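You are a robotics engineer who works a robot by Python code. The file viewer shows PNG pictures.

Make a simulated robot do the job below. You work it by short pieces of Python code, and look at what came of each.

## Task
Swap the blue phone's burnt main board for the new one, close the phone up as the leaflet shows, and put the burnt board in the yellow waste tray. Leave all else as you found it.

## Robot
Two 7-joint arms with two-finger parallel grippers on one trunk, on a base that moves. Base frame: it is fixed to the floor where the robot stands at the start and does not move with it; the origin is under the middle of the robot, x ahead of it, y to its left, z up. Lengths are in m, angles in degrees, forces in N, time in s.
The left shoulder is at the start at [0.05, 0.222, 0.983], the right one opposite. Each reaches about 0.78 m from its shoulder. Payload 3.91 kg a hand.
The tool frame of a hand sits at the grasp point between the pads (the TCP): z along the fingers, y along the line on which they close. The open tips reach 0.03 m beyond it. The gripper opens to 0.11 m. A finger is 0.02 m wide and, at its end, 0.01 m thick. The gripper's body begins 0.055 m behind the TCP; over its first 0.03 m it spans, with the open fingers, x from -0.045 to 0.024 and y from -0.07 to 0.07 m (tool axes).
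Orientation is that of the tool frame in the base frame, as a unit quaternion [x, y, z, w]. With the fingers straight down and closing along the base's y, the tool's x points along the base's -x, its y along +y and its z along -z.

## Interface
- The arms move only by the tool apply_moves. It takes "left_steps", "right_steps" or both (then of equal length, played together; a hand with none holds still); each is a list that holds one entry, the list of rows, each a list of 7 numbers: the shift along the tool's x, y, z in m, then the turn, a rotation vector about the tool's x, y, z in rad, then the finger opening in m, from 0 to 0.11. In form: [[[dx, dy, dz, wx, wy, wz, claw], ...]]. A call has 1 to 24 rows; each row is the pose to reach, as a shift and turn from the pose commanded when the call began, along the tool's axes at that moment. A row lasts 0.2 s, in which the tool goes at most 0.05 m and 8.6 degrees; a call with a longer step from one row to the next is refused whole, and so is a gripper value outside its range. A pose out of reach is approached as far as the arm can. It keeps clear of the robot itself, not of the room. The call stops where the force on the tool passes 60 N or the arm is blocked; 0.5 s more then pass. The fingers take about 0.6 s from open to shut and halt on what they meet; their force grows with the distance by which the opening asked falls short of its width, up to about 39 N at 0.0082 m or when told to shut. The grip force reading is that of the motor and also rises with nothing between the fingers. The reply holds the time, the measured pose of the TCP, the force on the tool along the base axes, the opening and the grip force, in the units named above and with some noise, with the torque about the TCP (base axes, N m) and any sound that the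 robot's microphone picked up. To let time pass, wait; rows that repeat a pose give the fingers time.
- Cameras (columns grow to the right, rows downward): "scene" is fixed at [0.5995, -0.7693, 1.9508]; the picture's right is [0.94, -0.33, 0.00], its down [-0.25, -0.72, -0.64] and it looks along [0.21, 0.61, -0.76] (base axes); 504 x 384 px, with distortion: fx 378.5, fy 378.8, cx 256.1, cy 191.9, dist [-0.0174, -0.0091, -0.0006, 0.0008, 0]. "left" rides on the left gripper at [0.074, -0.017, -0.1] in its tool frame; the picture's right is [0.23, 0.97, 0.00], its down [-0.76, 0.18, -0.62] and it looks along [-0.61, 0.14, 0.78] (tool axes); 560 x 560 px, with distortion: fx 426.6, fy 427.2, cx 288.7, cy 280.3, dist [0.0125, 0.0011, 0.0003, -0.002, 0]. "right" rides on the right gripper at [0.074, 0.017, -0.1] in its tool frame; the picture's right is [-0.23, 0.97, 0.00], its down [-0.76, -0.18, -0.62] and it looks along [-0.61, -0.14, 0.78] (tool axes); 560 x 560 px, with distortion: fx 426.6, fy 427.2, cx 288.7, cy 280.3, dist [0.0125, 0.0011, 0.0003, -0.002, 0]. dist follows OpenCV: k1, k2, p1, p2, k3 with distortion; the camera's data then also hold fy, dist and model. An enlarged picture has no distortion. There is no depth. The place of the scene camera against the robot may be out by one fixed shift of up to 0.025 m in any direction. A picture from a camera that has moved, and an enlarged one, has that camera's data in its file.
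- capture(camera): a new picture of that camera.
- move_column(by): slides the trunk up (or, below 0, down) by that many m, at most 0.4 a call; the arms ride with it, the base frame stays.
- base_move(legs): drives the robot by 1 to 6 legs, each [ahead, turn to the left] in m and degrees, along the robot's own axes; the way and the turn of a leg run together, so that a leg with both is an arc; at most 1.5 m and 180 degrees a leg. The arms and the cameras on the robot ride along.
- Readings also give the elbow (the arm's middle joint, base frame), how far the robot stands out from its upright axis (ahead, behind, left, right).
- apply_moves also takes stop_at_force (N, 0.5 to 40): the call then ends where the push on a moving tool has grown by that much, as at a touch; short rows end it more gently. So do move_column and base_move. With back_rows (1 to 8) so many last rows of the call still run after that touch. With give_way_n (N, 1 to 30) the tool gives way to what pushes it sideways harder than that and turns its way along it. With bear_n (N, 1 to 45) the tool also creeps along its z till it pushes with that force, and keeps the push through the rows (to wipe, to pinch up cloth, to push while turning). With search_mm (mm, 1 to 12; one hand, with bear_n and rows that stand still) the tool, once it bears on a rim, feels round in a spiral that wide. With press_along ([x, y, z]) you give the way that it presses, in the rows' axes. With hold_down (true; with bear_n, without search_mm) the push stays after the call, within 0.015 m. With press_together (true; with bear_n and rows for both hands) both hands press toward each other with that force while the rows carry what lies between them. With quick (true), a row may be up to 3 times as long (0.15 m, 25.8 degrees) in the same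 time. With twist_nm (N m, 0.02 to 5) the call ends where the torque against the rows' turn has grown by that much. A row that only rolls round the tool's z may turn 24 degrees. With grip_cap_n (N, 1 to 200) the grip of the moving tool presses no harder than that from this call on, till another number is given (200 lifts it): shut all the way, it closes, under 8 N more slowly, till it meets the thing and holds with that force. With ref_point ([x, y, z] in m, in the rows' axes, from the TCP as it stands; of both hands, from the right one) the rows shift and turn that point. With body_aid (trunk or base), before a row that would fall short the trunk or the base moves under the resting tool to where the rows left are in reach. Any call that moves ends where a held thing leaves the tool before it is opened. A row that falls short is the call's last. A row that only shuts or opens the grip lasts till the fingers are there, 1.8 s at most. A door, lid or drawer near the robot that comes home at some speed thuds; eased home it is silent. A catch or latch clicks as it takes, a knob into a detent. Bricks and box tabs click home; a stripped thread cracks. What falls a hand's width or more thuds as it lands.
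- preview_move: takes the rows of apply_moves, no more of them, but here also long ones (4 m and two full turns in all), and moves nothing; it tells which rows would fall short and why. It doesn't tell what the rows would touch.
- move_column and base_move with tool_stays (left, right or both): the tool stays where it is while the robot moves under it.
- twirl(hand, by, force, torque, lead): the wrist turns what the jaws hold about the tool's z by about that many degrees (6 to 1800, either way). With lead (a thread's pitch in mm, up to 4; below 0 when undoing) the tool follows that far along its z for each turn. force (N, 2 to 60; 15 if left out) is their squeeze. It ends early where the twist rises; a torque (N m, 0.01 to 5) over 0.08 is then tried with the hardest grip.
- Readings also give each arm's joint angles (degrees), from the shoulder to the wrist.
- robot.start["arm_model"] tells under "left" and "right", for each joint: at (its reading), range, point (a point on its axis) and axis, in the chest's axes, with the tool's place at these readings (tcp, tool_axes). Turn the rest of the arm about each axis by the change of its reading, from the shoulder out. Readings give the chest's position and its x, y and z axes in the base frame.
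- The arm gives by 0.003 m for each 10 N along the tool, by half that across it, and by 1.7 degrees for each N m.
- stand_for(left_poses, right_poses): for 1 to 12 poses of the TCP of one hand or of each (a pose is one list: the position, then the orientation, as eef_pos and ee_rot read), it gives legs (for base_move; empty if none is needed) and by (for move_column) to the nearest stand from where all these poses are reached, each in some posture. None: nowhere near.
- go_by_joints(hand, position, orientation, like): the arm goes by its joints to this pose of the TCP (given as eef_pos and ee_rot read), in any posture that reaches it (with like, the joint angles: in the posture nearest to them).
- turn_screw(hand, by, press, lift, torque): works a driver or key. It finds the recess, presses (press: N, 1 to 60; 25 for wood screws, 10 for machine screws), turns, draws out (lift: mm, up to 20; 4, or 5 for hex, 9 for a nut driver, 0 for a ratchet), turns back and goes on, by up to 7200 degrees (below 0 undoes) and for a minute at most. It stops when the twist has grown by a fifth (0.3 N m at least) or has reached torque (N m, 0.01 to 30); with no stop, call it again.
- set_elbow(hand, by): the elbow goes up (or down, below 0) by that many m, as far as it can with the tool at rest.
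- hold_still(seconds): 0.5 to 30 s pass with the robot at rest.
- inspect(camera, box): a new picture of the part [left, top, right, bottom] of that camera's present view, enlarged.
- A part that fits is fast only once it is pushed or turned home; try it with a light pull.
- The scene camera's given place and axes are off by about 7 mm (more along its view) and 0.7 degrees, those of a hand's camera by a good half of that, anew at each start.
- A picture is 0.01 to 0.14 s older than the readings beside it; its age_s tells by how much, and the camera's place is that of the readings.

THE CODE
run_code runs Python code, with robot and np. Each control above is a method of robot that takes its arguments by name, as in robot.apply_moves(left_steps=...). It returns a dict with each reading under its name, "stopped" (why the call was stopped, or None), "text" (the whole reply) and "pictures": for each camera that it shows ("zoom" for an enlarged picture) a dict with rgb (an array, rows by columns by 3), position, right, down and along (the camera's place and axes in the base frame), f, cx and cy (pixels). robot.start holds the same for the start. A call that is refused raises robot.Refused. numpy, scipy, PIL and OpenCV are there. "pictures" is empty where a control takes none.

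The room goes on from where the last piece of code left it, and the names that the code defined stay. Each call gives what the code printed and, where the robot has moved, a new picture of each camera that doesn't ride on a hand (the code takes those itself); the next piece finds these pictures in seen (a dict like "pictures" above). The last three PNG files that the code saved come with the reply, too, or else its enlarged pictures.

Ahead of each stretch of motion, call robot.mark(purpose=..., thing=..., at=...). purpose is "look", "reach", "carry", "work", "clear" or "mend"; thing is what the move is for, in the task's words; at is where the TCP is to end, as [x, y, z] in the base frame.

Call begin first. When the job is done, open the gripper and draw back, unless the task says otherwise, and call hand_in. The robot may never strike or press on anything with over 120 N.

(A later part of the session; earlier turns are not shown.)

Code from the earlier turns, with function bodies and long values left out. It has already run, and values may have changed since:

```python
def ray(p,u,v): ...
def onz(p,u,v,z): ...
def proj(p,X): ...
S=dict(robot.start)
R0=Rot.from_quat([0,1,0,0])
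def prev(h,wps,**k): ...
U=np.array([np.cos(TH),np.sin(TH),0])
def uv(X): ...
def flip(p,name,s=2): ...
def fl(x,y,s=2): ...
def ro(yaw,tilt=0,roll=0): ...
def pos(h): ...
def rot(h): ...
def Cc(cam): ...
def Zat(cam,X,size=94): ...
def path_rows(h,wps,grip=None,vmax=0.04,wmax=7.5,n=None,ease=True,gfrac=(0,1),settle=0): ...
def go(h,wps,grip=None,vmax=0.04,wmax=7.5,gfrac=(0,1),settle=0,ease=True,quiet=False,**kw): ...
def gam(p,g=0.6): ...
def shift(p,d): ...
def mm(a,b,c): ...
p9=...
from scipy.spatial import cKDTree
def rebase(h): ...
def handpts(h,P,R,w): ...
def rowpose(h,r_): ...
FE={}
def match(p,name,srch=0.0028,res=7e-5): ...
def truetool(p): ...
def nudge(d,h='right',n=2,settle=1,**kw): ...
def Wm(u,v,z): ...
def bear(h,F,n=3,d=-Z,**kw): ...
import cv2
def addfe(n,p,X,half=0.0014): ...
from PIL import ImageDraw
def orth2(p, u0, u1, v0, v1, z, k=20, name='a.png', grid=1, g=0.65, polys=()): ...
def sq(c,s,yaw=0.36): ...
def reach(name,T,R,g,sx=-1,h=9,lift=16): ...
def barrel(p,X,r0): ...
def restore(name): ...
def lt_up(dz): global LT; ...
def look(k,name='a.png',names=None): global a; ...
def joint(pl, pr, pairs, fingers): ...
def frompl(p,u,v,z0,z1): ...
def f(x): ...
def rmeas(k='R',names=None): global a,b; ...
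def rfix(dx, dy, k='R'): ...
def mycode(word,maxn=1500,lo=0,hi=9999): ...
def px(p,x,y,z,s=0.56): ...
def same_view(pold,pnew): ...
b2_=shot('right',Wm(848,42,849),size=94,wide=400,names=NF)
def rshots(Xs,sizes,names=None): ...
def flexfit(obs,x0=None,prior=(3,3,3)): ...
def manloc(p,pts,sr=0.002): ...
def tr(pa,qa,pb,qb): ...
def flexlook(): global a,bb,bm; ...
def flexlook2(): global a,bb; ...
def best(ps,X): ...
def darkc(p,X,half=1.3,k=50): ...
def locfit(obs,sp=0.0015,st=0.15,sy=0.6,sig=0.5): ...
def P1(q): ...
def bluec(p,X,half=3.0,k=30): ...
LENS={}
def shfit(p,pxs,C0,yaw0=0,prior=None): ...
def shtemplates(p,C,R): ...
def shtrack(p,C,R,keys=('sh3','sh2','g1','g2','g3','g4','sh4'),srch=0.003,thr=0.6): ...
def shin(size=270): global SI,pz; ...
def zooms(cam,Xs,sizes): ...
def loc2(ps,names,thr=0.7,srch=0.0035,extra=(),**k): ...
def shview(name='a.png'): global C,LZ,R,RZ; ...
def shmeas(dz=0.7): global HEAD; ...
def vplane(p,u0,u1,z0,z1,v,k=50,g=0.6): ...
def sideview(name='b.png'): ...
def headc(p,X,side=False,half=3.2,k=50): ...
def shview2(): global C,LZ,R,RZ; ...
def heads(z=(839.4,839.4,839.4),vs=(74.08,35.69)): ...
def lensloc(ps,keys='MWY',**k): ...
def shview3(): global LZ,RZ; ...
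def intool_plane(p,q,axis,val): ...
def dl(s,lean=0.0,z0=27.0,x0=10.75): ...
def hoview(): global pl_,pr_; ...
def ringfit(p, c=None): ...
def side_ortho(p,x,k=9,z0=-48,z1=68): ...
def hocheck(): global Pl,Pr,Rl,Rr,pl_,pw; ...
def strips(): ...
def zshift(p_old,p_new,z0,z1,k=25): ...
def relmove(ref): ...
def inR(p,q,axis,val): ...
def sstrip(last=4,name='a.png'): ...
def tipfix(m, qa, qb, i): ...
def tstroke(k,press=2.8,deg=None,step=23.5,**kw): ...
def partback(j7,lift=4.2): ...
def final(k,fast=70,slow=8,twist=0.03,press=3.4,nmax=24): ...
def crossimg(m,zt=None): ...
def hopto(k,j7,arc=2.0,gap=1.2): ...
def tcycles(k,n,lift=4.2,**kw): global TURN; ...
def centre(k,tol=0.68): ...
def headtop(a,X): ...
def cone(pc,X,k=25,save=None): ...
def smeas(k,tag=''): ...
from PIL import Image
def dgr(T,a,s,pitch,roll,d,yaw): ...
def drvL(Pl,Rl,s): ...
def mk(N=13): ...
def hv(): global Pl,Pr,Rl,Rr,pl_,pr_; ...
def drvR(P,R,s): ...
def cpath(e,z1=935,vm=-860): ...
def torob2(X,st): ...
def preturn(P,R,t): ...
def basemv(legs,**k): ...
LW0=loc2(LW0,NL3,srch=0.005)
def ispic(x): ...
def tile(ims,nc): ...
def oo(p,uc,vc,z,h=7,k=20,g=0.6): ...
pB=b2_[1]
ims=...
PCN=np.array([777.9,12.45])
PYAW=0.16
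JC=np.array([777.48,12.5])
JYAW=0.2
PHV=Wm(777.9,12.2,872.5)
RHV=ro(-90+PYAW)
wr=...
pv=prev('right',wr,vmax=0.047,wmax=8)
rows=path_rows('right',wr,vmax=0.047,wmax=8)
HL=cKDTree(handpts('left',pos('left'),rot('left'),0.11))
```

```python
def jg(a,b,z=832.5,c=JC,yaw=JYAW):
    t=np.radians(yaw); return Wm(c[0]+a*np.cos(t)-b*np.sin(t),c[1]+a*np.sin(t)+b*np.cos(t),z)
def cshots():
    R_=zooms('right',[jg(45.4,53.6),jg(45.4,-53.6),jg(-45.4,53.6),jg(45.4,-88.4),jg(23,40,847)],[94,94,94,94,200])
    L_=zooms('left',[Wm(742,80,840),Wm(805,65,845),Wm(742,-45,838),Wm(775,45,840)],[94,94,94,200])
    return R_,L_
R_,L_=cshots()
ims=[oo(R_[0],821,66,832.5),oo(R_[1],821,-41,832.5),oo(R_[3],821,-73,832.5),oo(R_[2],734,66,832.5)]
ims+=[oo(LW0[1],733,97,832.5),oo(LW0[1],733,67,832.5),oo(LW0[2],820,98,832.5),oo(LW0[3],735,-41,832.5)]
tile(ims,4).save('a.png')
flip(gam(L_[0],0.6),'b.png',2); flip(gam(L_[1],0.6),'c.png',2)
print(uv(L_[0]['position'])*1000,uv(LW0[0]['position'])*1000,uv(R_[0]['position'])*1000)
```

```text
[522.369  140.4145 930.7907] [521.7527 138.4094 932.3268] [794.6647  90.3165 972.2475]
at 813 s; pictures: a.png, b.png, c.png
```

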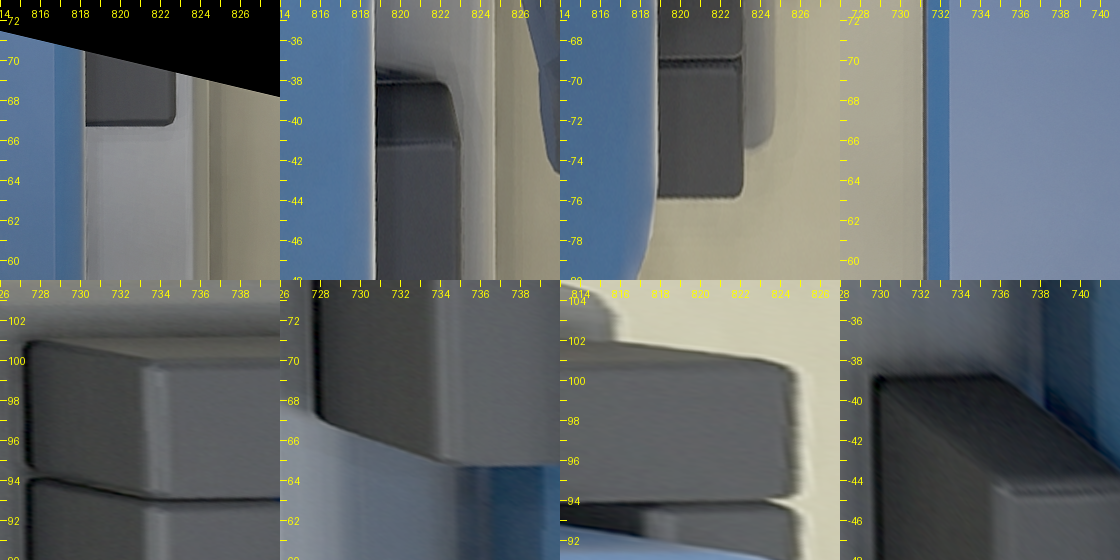

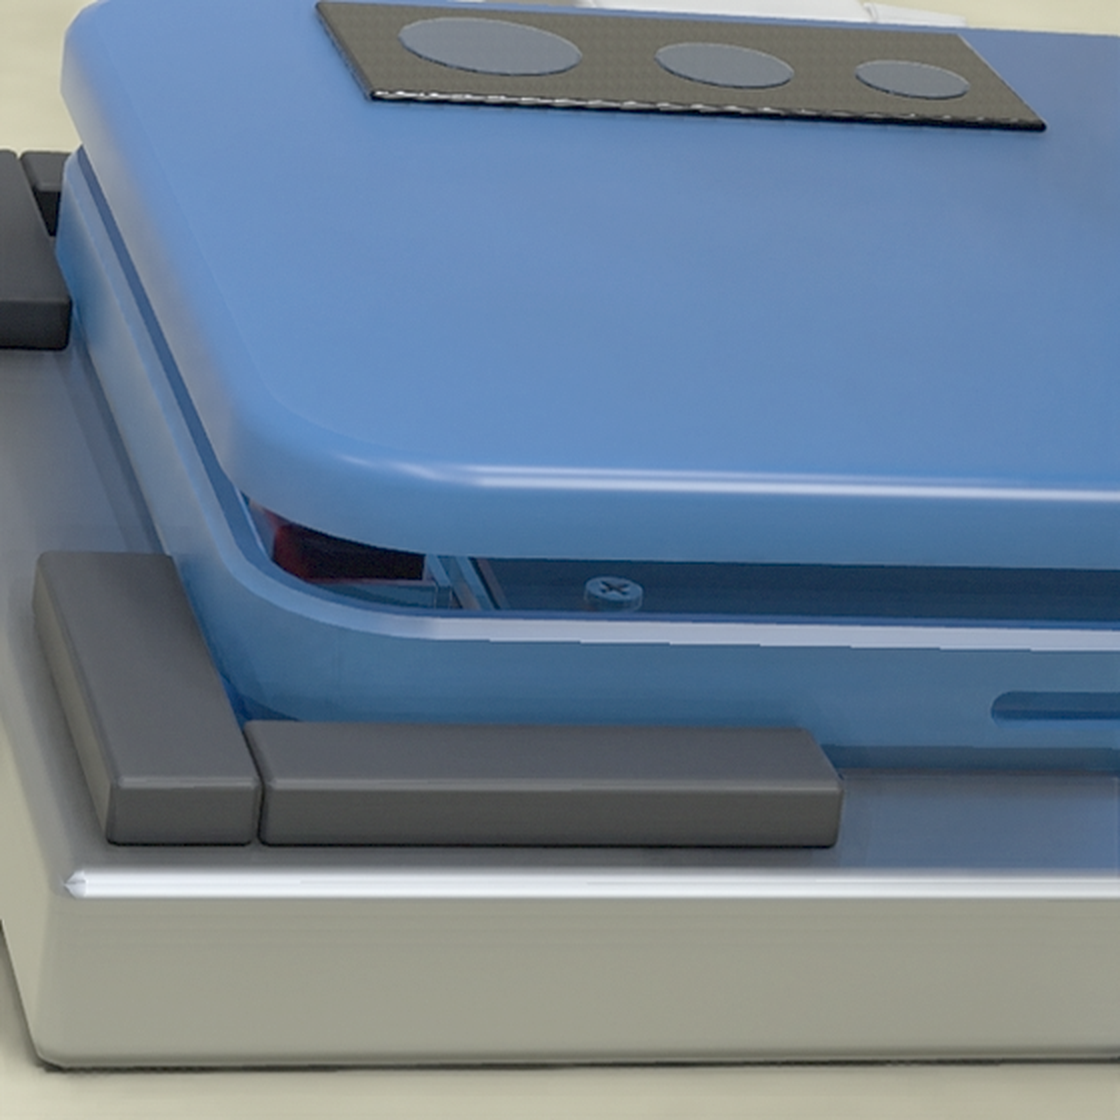

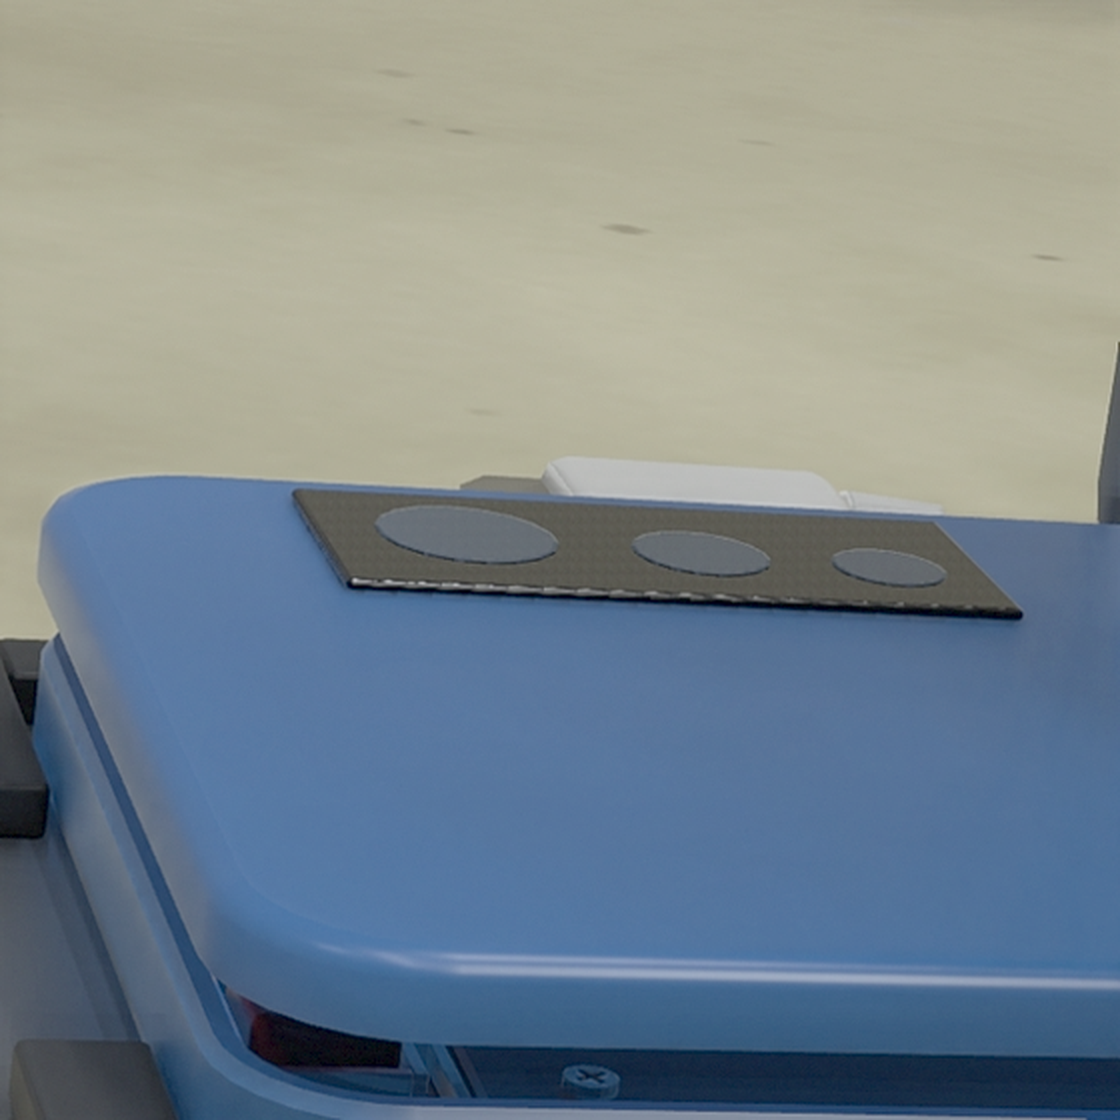

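```python
def bk(p,u,v,z=832.5): return tuple(proj(p,Wm(u,v,z)))
obs=[(R_[0],jg(45.4,53.6),*bk(R_[0],822.8,66.7)),(R_[1],jg(45.4,-53.6),*bk(R_[1],823.05,-41.15)),(R_[3],jg(45.4,-88.45),*bk(R_[3],823.2,-75.95))]
dR=locfit(obs,st=0.1); RS=[shift(p,dR) for p in R_]
Pr,Rr=truetool(RS[0]); print('true tcp',(uv(Pr)*1000).round(2),np.round((Rr*R0.inv()).as_euler('ZXY',degrees=True)-[10.3,0,0],2))
# cover outline in the tool frame
def tool_ortho(p,x0,x1,y0,y1,z,k=20,g=0.6):
    P,R=truetool(p); ys=y0+(np.arange(int((y1-y0)*k))+.5)/k; xs=x1-(np.arange(int((x1-x0)*k))+.5)/k; Y,X_=np.meshgrid(ys,xs)
    X=P+R.apply(np.c_[X_.ravel(),Y.ravel(),np.full(Y.size,z)]/1000); q=proj(p,X).astype(np.float32).reshape(*Y.shape,2)
    im=Image.fromarray(cv2.remap(gam(p,g)['rgb'],q[...,0],q[...,1],cv2.INTER_CUBIC)); dr=ImageDraw.Draw(im)
    for y in range(int(np.ceil(y0)),int(y1)):
        dr.line([((y-y0)*k,0),((y-y0)*k,6)],fill='red')
        if y%2==0: dr.text(((y-y0)*k-8,8),str(y),fill='red')
    for x in range(int(np.ceil(x0)),int(x1)):
        dr.line([(0,(x1-x)*k),(6,(x1-x)*k)],fill='red')
        if x%2==0: dr.text((8,(x1-x)*k-5),str(x),fill='red')
    return im
P_,R__=pos('right'),rot('right')
pts=[(55,39),(55,-39),(-60,39),(-60,-39),(76,-35),(26,16),(26,33),(-77,33)]
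Q=zooms('right',[P_+R__.apply([x/1000,y/1000,0.0246]) for x,y in pts],[94]*8)
tile([tool_ortho(q,x-7,x+7,y-7,y+7,24.6) for q,(x,y) in zip(Q,pts)],4).save('a.png')
```

```text
d [ 0.1  -0.31 -1.11] [-0.13 -0.02  0.02] px res [0.1 0.8 0.7]
true tcp [776.86  12.38 871.87] [-89.96   0.08  -0.3 ]
at 813 s; pictures: a.png
```

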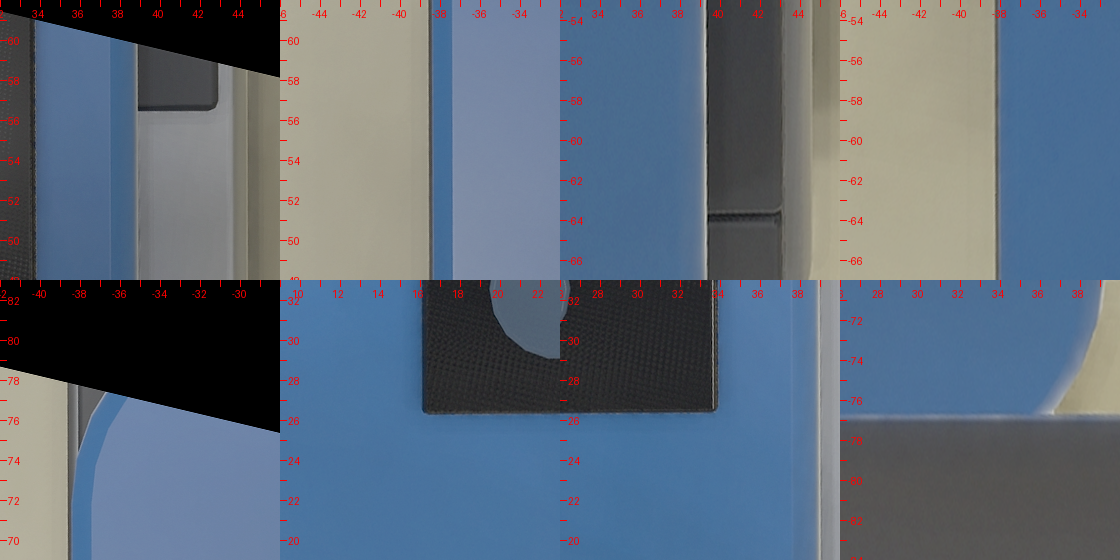

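```python
obsL=[(L_[0],jg(-45.3,88.35),*fl(113,782)),(L_[0],jg(-45.3,81.85),*fl(258,781)),(L_[0],jg(-45.3,53.7),*fl(841,785)),(L_[0],jg(-18.7,88.35),*fl(41,553)),(L_[0],jg(-18.7,81.9),*fl(171,557)),(L_[0],jg(18.7,81.9),*fl(70,303))]
dL_=locfit(obsL,st=0.15,sy=0.3,sig=0.8); LS=[shift(p,dL_) for p in L_]
def rrect(hx,hy,r,n=10):
    o=[]
    for k,(sx,sy) in enumerate(((1,1),(-1,1),(-1,-1),(1,-1))):
        for a in np.linspace(0,np.pi/2,n)+k*np.pi/2: o.append((sx*(hx-r)+r*np.cos(a),sy*(hy-r)+r*np.sin(a)))
    return np.array(o+o[:1])
def overlay(p,curves,name):
    im=Image.fromarray(gam(p,0.6)['rgb'][::-1,::-1]).resize((1120,1120),Image.BICUBIC); dr=ImageDraw.Draw(im)
    for X,col in curves:
        q=1119-2*np.array(proj(p,np.array(X))); dr.line([tuple(x) for x in q],fill=col)
    im.save(name)
CX=0.45
def covpts(P,R,z,hx=81.6,hy=38.9,r=10):
    o=rrect(hx,hy,r); return P+R.apply(np.c_[o[:,0]+CX,o[:,1]+0.3-0.0035*o[:,0],np.full(len(o),z)]/1000)
def phpts(z,hx=38.0,hy=80.65,r=9): return np.array([jg(a,b,z,PCN,PYAW) for a,b in rrect(hx,hy,r)])
plate=lambda P,R: P+R.apply(np.array([[26.3,16.15,24.5],[26.3,33.9,24.5],[67.0,33.75,24.5],[67.0,16.0,24.5],[26.3,16.15,24.5]])/1000)
overlay(LS[0],[(covpts(Pr,Rr,29.4),'yellow'),(plate(Pr,Rr),'red'),(phpts(837.3),'lime'),(phpts(838.2,36.1,78.75,7.1),'white')],'a.png')
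```

```text
d [-2.17 -0.5   0.51] [ 0.14 -0.14  0.02] px res [1.3 0.6 0.7 0.1 1.3 0.4]
at 813 s; pictures: a.png
```

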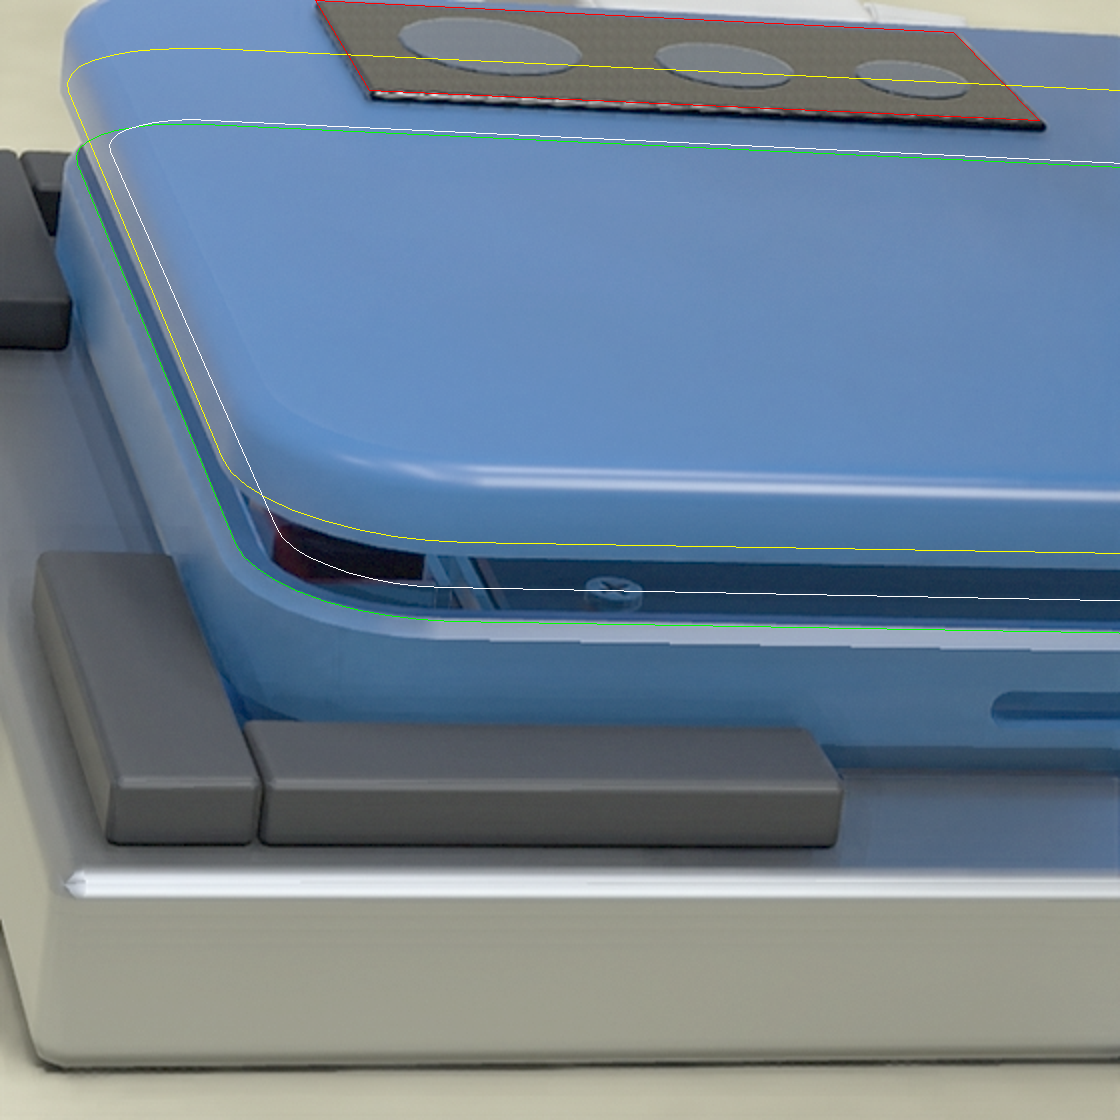

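```python
print(LENS)
flip(gam(LW0[1],0.6),'a.png',2)
tile([orth2(pB,794,826,38,78,836.6,k=16,name=None,grid=1,g=0.6),orth2(p9,794,826,38,78,836.6,k=16,name=None,grid=1,g=0.6)],2).save('b.png')
Qw=zooms('right',[P_+R__.apply([0.046,0.025,0.0246])],[190])[0]
tool_ortho(Qw,24,66,12,40,24.2,k=22).save('c.png')
```

```text
{'R': array([759.5   ,  85.1947, 837.3348]), 'M': array([803.1066,  70.5125, 837.2951]), 'W': array([801.71  ,  56.4925, 837.3055]), 'Y': array([800.8017,  44.95  , 837.2992])}
at 813 s; pictures: a.png, b.png, c.png
```

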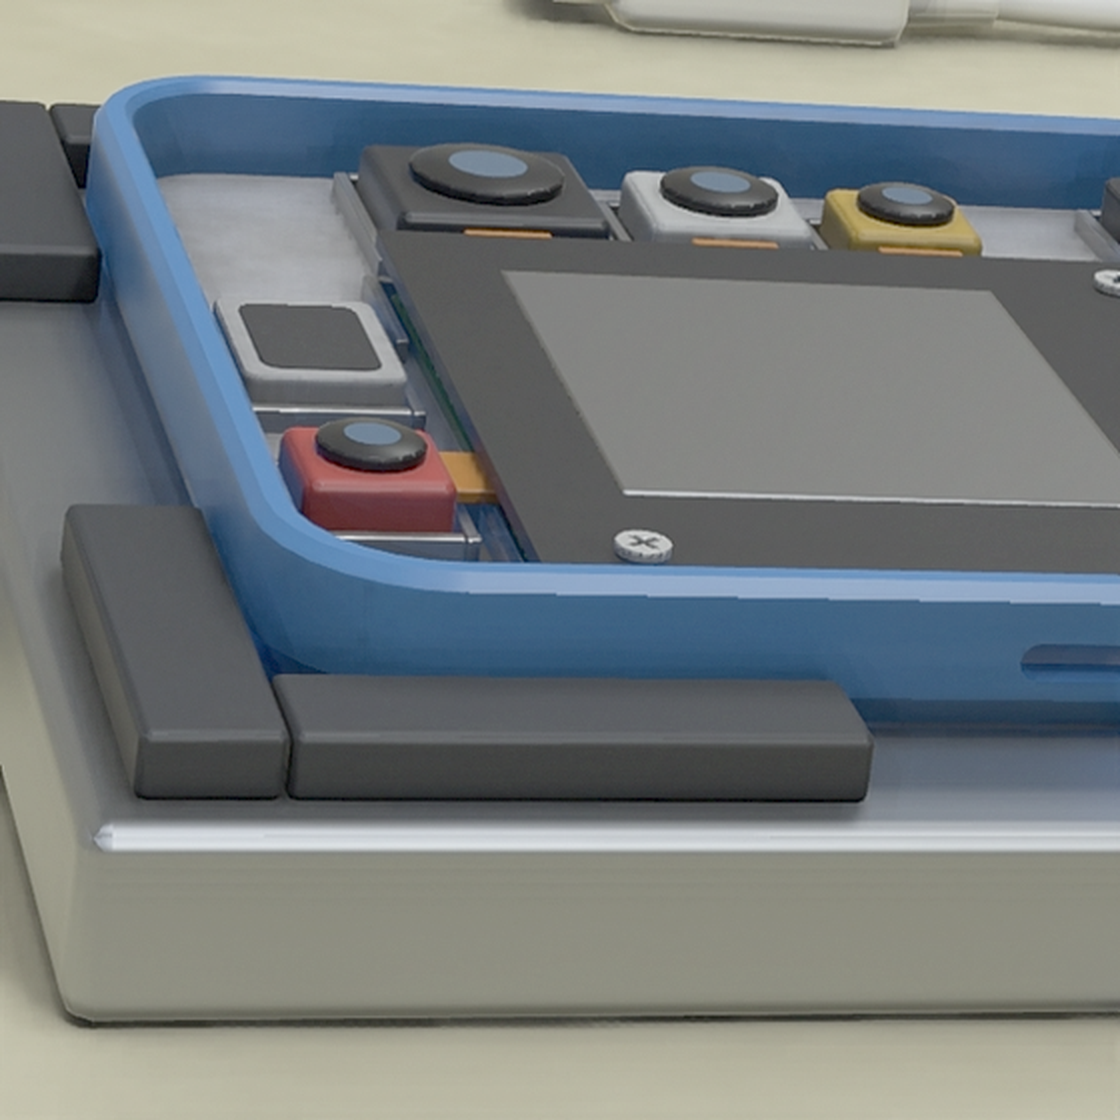

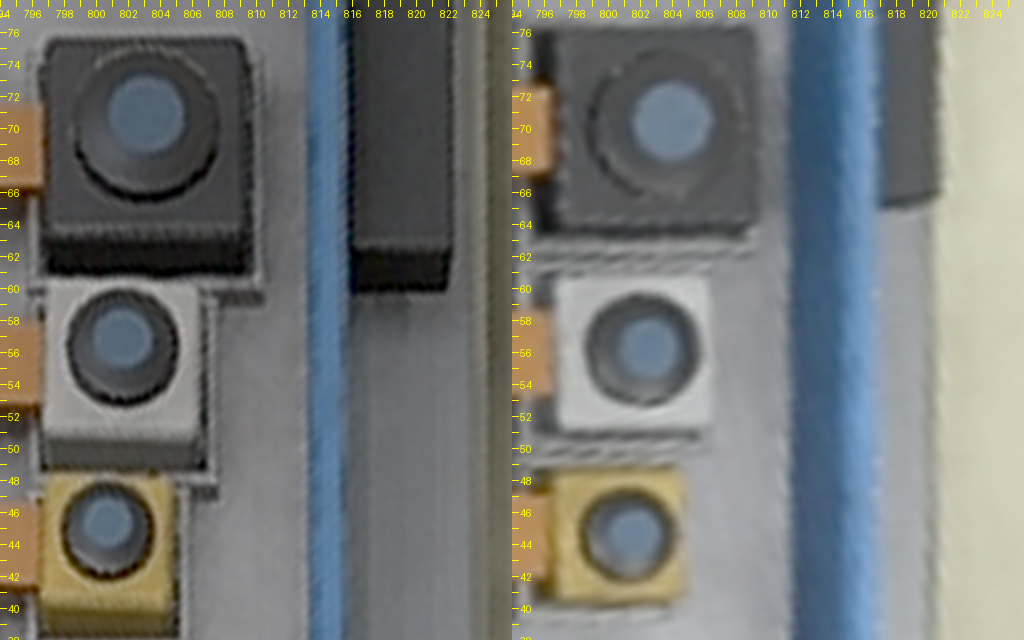

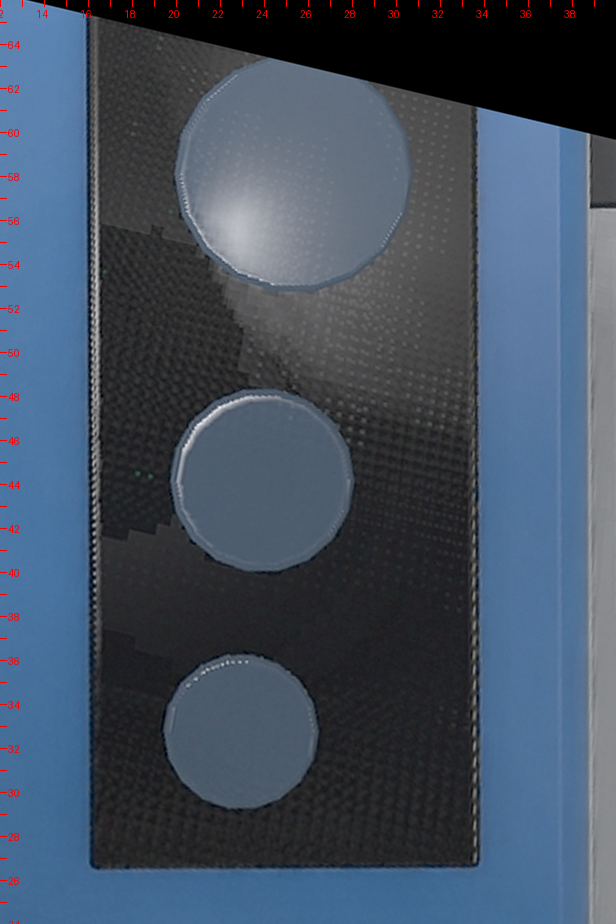

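```python
pW=LW0[1]
ob=[(pW,jg(-45.3,88.35),*fl(141,737)),(pW,jg(-45.3,81.85),*fl(286,736)),(pW,jg(-45.3,53.7),*fl(869,740)),(pW,jg(-18.7,88.35),*fl(69,508)),(pW,jg(-18.7,81.9),*fl(199,512)),(pW,jg(18.7,81.9),*fl(98,256))]
dW=locfit(ob,st=0.15,sy=0.3,sig=0.8); pWs=shift(pW,dW)
def onu_(p,xy,u0):
    o,d=ray(p,*fl(*xy)); return uv(o+d*(u0/1000-o@U)/(d@U))*1000
for nm,xy,u0 in (('M',(485,163),803.1),('W',(722,182),801.7),('Y',(908,197),800.75),('R',(374,433),759.5)): print('lens',nm,onu_(pWs,xy,u0).round(2))
for nm,xy,u0 in (('M',(490,46),802.25),('W',(724,65),800.85),('Y',(912,79),799.9)): print('window',nm,onu_(LS[0],xy,u0).round(2))
for nm,x,y in (('M',58.05,25.4),('W',44.0,24.0),('Y',32.5,23.0)): print('window by right',nm,(uv(Pr+Rr.apply(np.array([x,y,25.0])/1000))*1000).round(2))
```

```text
d [-1.52  1.47 -0.64] [ 0.25 -0.13 -0.29] px res [1.1 0.8 1.  0.2 1.2 0.6]
lens M [803.1   70.8  836.71]
lens W [801.7   56.38 836.64]
lens Y [800.75  44.79 836.53]
lens R [759.5   85.47 836.55]
window M [802.25  70.2  847.28]
window W [800.85  56.1  847.29]
window Y [799.9   44.52 847.32]
window by right M [802.25  70.32 846.61]
window by right W [800.86  56.27 846.68]
window by right Y [799.87  44.77 846.74]
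at 813 s; pictures: none, as the robot has not moved
```

```python
addfe('J1',RS[0],jg(45.4,53.6),0.0018); addfe('J2',RS[1],jg(45.4,-53.6),0.0018); addfe('J3',RS[3],jg(45.0,-81.9),0.0018)
LREF=LS[0]; LBOX=None
def tm(p0,p1,xy,h=28,s=110):
    # follow a patch (given in flipped 2x picture coordinates) between two zooms of the still left camera
    x,y=fl(*xy); x=int(round(x)); y=int(round(y)); g0=np.log(p0['rgb'].astype(np.float32).sum(2)+30); g1=np.log(p1['rgb'].astype(np.float32).sum(2)+30)
    y0,y1_,x0,x1=max(y-h,0),min(y+h,560),max(x-h,0),min(x+h,560); T=g0[y0:y1_,x0:x1]
    cx=int(round(p1['cx']-p0['cx'])); cy=int(round(p1['cy']-p0['cy']))
    Y0,X0=max(y0+cy-s,0),max(x0+cx-s,0); I=g1[Y0:y1_+cy+s,X0:x1+cx+s]
    M=cv2.matchTemplate(I,T,cv2.TM_CCOEFF_NORMED); _,sc,_,(a,b)=cv2.minMaxLoc(M)
    sub=lambda a_,b_,c_:0.5*(a_-c_)/(a_-2*b_+c_+1e-12)
    da=sub(*M[b,a-1:a+2]) if 0<a<M.shape[1]-1 else 0; db=sub(*M[b-1:b+2,a]) if 0<b<M.shape[0]-1 else 0
    fx,fy=fl(*xy); return sc,(fx+X0+a+da-x0,fy+Y0+b+db-y0)
JL=[((113,782),jg(-45.3,88.35)),((258,781),jg(-45.3,81.85)),((841,785),jg(-45.3,53.7)),((41,553),jg(-18.7,88.35))]
WIN=[((490,46),(58.05,25.4),(803.1,70.6)),((724,65),(44.0,24.0),(801.7,56.45)),((912,79),(32.5,23.0),(800.75,44.9))]
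import io,contextlib
CH=[]
def cmeas(tag=''):
    R_,L_=cshots()
    with contextlib.redirect_stdout(io.StringIO()) as f:
        ob=[]
        for n,p in (('J1',R_[0]),('J2',R_[1]),('J3',R_[3])):
            m=match(p,n,0.003)
            if m and m[0]>0.6: ob.append((p,FE[n][0],*m[1]))
        d=locfit(ob,st=0.08); Pr,Rr=truetool(shift(R_[0],d))
        ol=[]
        for xy,X in JL:
            sc,q=tm(LREF,L_[0],xy,h=20,s=20)
            if sc>0.7: ol.append((L_[0],onz(LREF,*fl(*xy),0.8325),*q))
        l0=shift(L_[0],dL_); dl=locfit([(l0,)+o[1:] for o in ol],sp=0.0005,st=0.05,sy=0.05); l0=shift(l0,dl)
    e=[]
    for xy,(x,y),tg in WIN[1:]:
        Xr=uv(Pr+Rr.apply(np.array([x,y,25.0])/1000))*1000
        sc,q=tm(LREF,L_[0],xy,h=40); o,dd_=ray(l0,*q); Xl=uv(o+dd_*(Xr[0]/1000-o@U)/(dd_@U))*1000
        e.append(np.r_[Xr[0]-tg[0],Xr[1]-tg[1],Xr[2]-839.85,Xl[1]-tg[1],Xl[2]-839.85,sc])
    e=np.mean(e,0); eu=(Rr*R0.inv()).as_euler('ZXY',degrees=True)-[10.3-90,0,0]; cy=eu[0]+0.2-PYAW
    du=e[0]+np.radians(cy)*38
    print(tag,'n',len(ob),len(ol),'du(mid) %.2f  dv right %.2f left %.2f  dz right %.2f left %.2f  yaw %.2f tilt %.2f %.2f sc %.2f'%(du,e[1],e[3],e[2],e[4],cy,eu[1],eu[2],e[5]))
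    CH.append(dict(R=R_,L=L_,du=du,e=e,yaw=cy,log=f.getvalue())); return CH[-1]
m=cmeas('before')
nudge(mm(0.9,0.3,-3.6),n=3,settle=1)
m=cmeas('after'); flip(gam(m['L'][0],0.6),'a.png',2)
```

```text
before n 3 4 du(mid) -0.85  dv right -0.15 left -0.34  dz right 7.09 left 7.48  yaw 0.10 tilt 0.08 -0.20 sc 1.00
right t 814.2 uvz [0.779  0.0124 0.8696] err [ 0.2 -0.1  0.7] ytr [-89.99   0.21   0.2 ] F [ 0.3  0.4 -0.5] w 0.0781 ff 22.8 J [ 83   4 -85  75 -98  93  18] stop None
  M [0.01, -0.01, -0.01]
after n 3 4 du(mid) 0.96  dv right -0.12 left -0.45  dz right 3.48 left 3.99  yaw 0.05 tilt 0.20 -0.24 sc 0.96
at 814 s; pictures: scene, a.png
```

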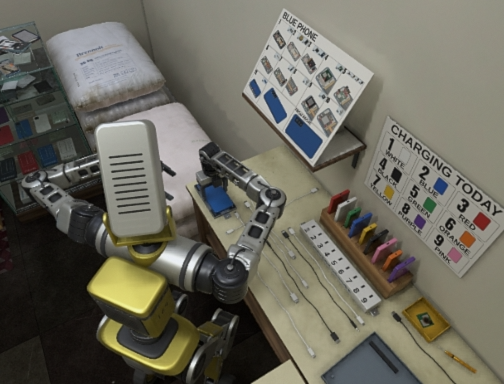

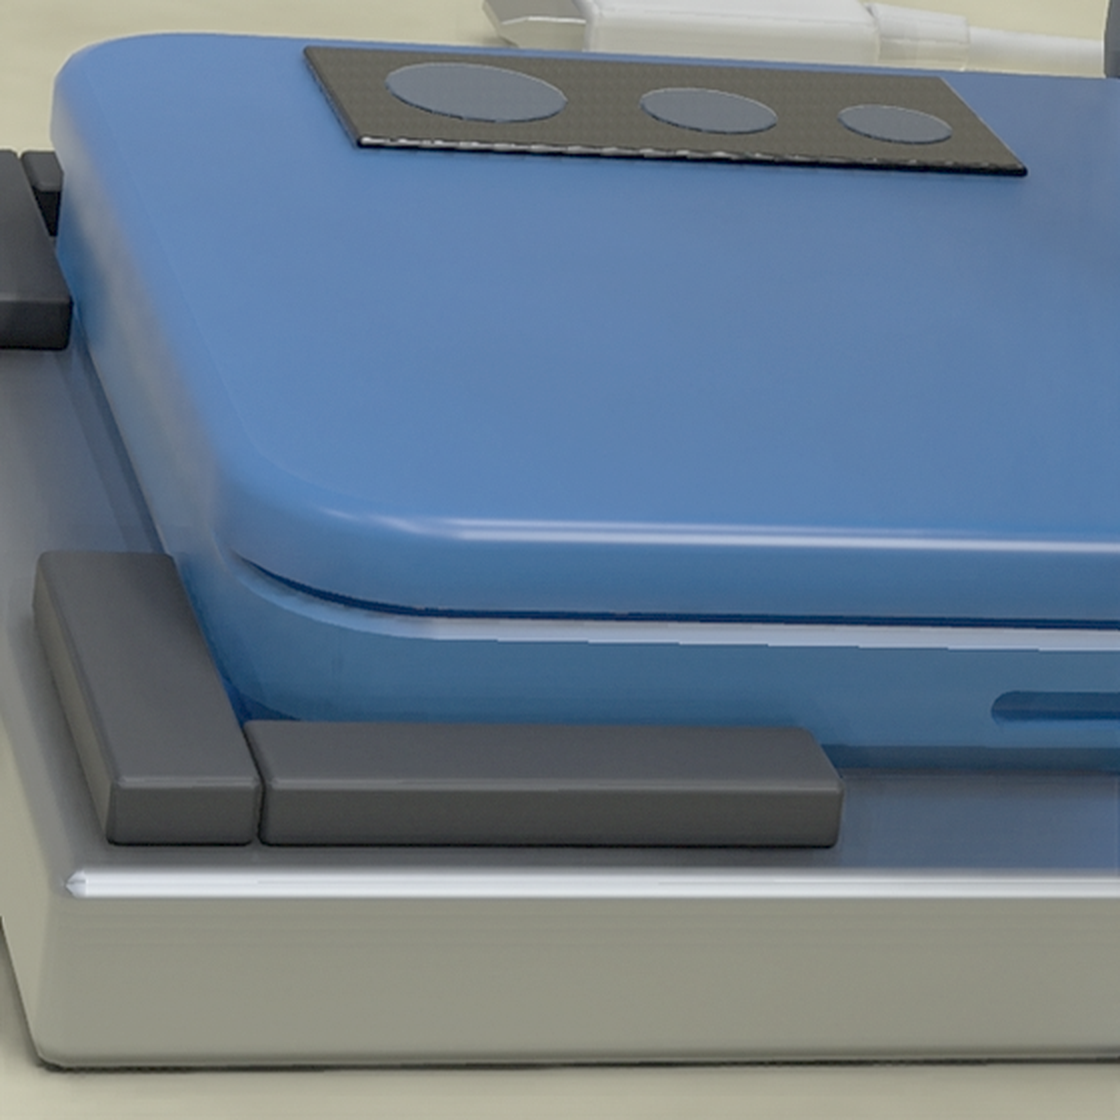

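```python
nudge(mm(-0.8,0.4,0),n=1,settle=1)
m=cmeas('after')
```

```text
right t 814.7 uvz [0.7788 0.0125 0.8696] err [ 0.8 -0.4  0.7] ytr [-89.98   0.21   0.2 ] F [0.  0.8 0. ] w 0.0781 ff 22.7 J [ 83   4 -85  75 -98  93  18] stop None
  M [0.01, 0.0, -0.02]
after n 3 4 du(mid) 0.75  dv right -0.07 left -0.28  dz right 3.40 left 3.85  yaw 0.07 tilt 0.19 -0.24 sc 0.96
at 815 s; pictures: scene, 3939_zoom.png, 3940_zoom.png, 3941_zoom.png
```

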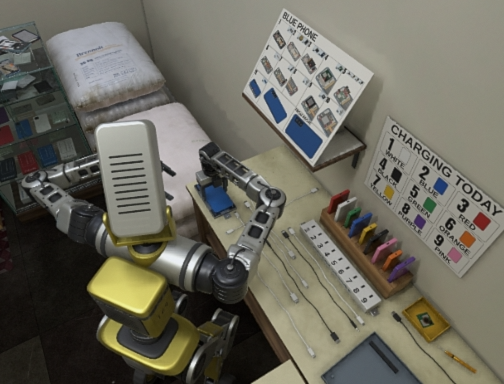

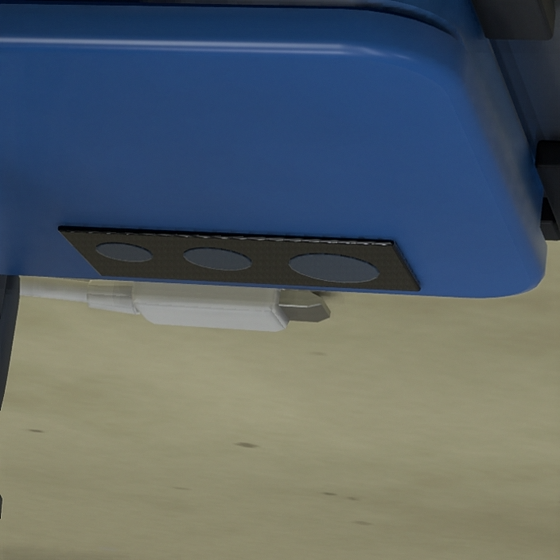

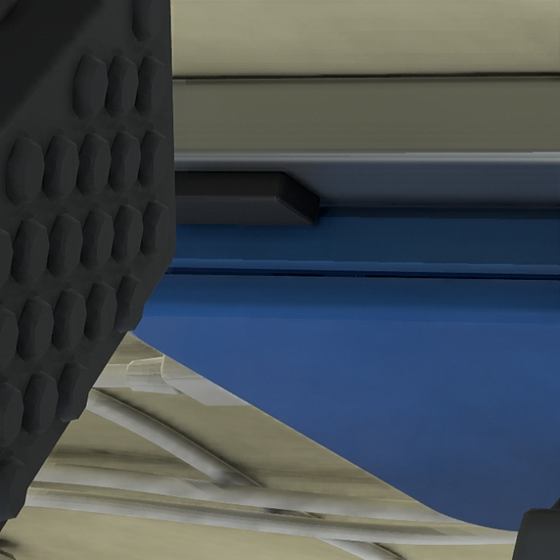

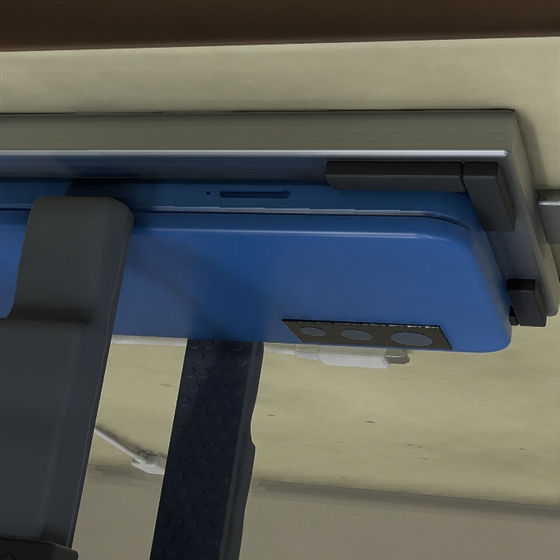

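```python
nudge(mm(-0.35,0.1,-1.6),n=2,settle=1)
m=cmeas('after'); flip(gam(m['L'][0],0.6),'a.png',2)
```

```text
right t 815.4 uvz [0.7775 0.0143 0.8678] err [-0.2  1.3  0.5] ytr [-89.98   0.22   0.14] F [0.3 0.8 0.2] w 0.0781 ff 23.0 J [ 83   3 -85  74 -98  93  18] stop None
  M [0.01, 0.01, -0.02]
after n 3 4 du(mid) -0.20  dv right 0.51 left 3.49  dz right 2.04 left 2.31  yaw 0.06 tilt 0.14 -0.23 sc 0.89
at 815 s; pictures: scene, a.png
```

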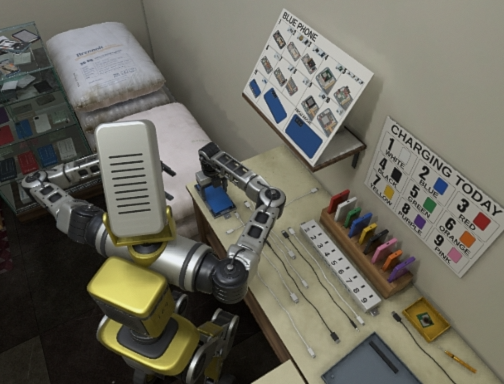

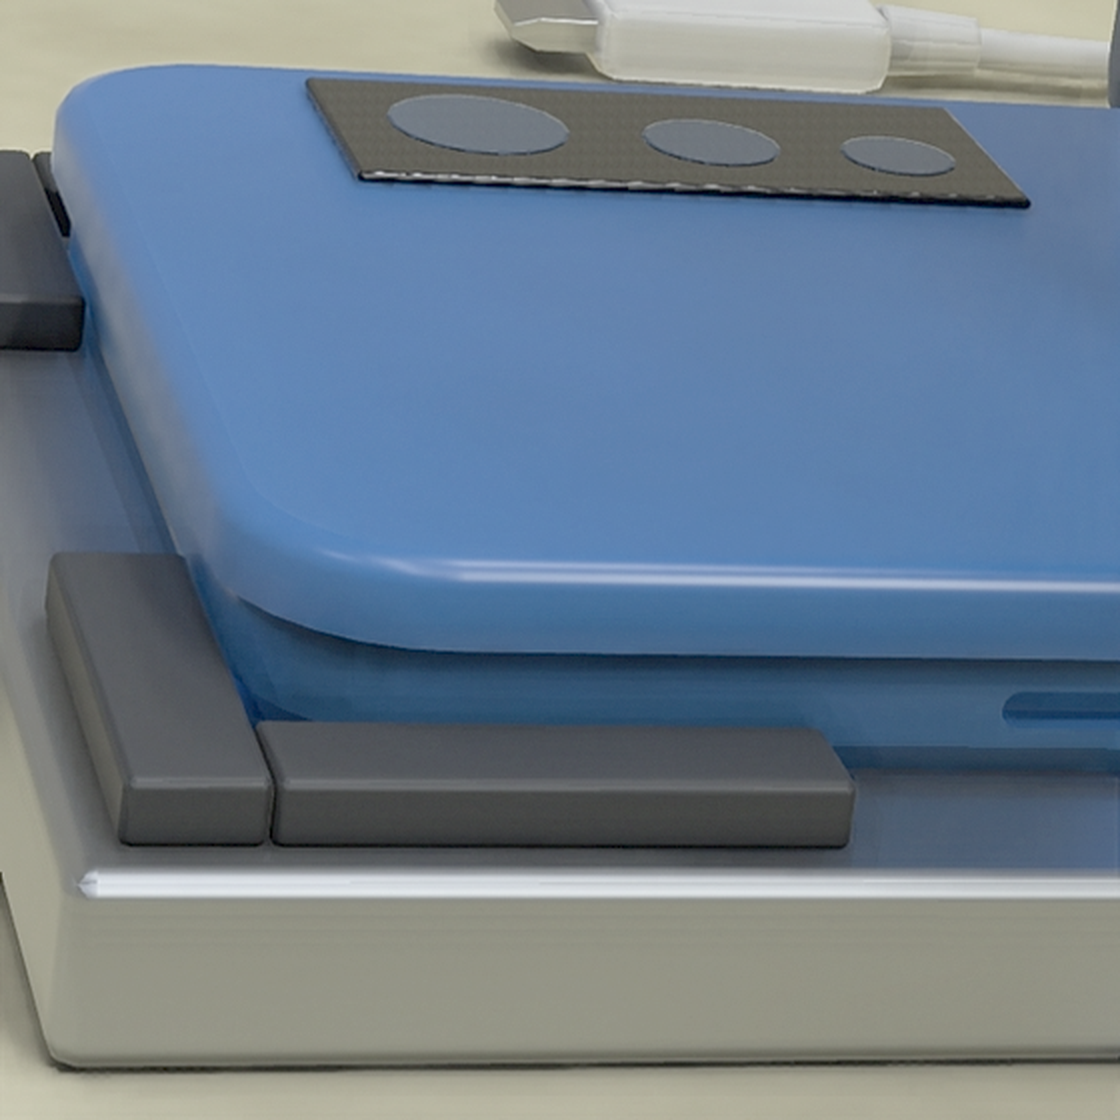

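```python
robot.mark(purpose='work',thing='press the back cover home',at=[float(x) for x in Wm(777.7,12.6,865)])
S.pop('heard',None)
r=bear('right',10,n=4); print(r['text'][-500:])
m=cmeas('pressed'); flip(gam(m['L'][0],0.6),'a.png',2); flip(gam(m['L'][2],0.6),'b.png',2)
```

```text
right t 816.4 uvz [0.7781 0.0135 0.8657] err [0. 0. 0.] ytr [-89.99   0.06   0.09] F [ 0.6 -3.  10.8] w 0.0781 ff 22.8 J [ 83   3 -85  74 -98  92  18] stop None
  > left_mean force: [-0.07, -0.13, -0.05]
  > right_mean force: [0.63, -0.79, 7.08]
  > heard: snap
-0.01]
right_grip_width: 0.0781
right_finger_force: 22.8
right_joint angles: [82.8, 3.3, -85.0, 74.4, -98.2, 92.5, 17.9]
right_elbow: [0.8777, -0.1068, 1.0476]
right joints allow a turn about the tool's z of: [160.0, -190.0]
trunk travel left (down, up): [-0.32, 0.163]
robot x, y, heading: [0.4849, -0.2206, 47.6]
stands out: [0.544, 0.293, 0.572, 0.293]
chest position: [0.4856, -0.2186, 1.0811]
chest axes: [[0.6739, 0.7388, 0.0008], [-0.7388, 0.6739, 0.0002], [-0.0004, -0.0008, 1.0]]
heard: snap
pressed n 3 4 du(mid) -0.31  dv right 0.58 left -4.82  dz right -0.73 left -0.33  yaw 0.07 tilt 0.08 -0.10 sc 0.92
at 816 s; pictures: scene, a.png, b.png
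```

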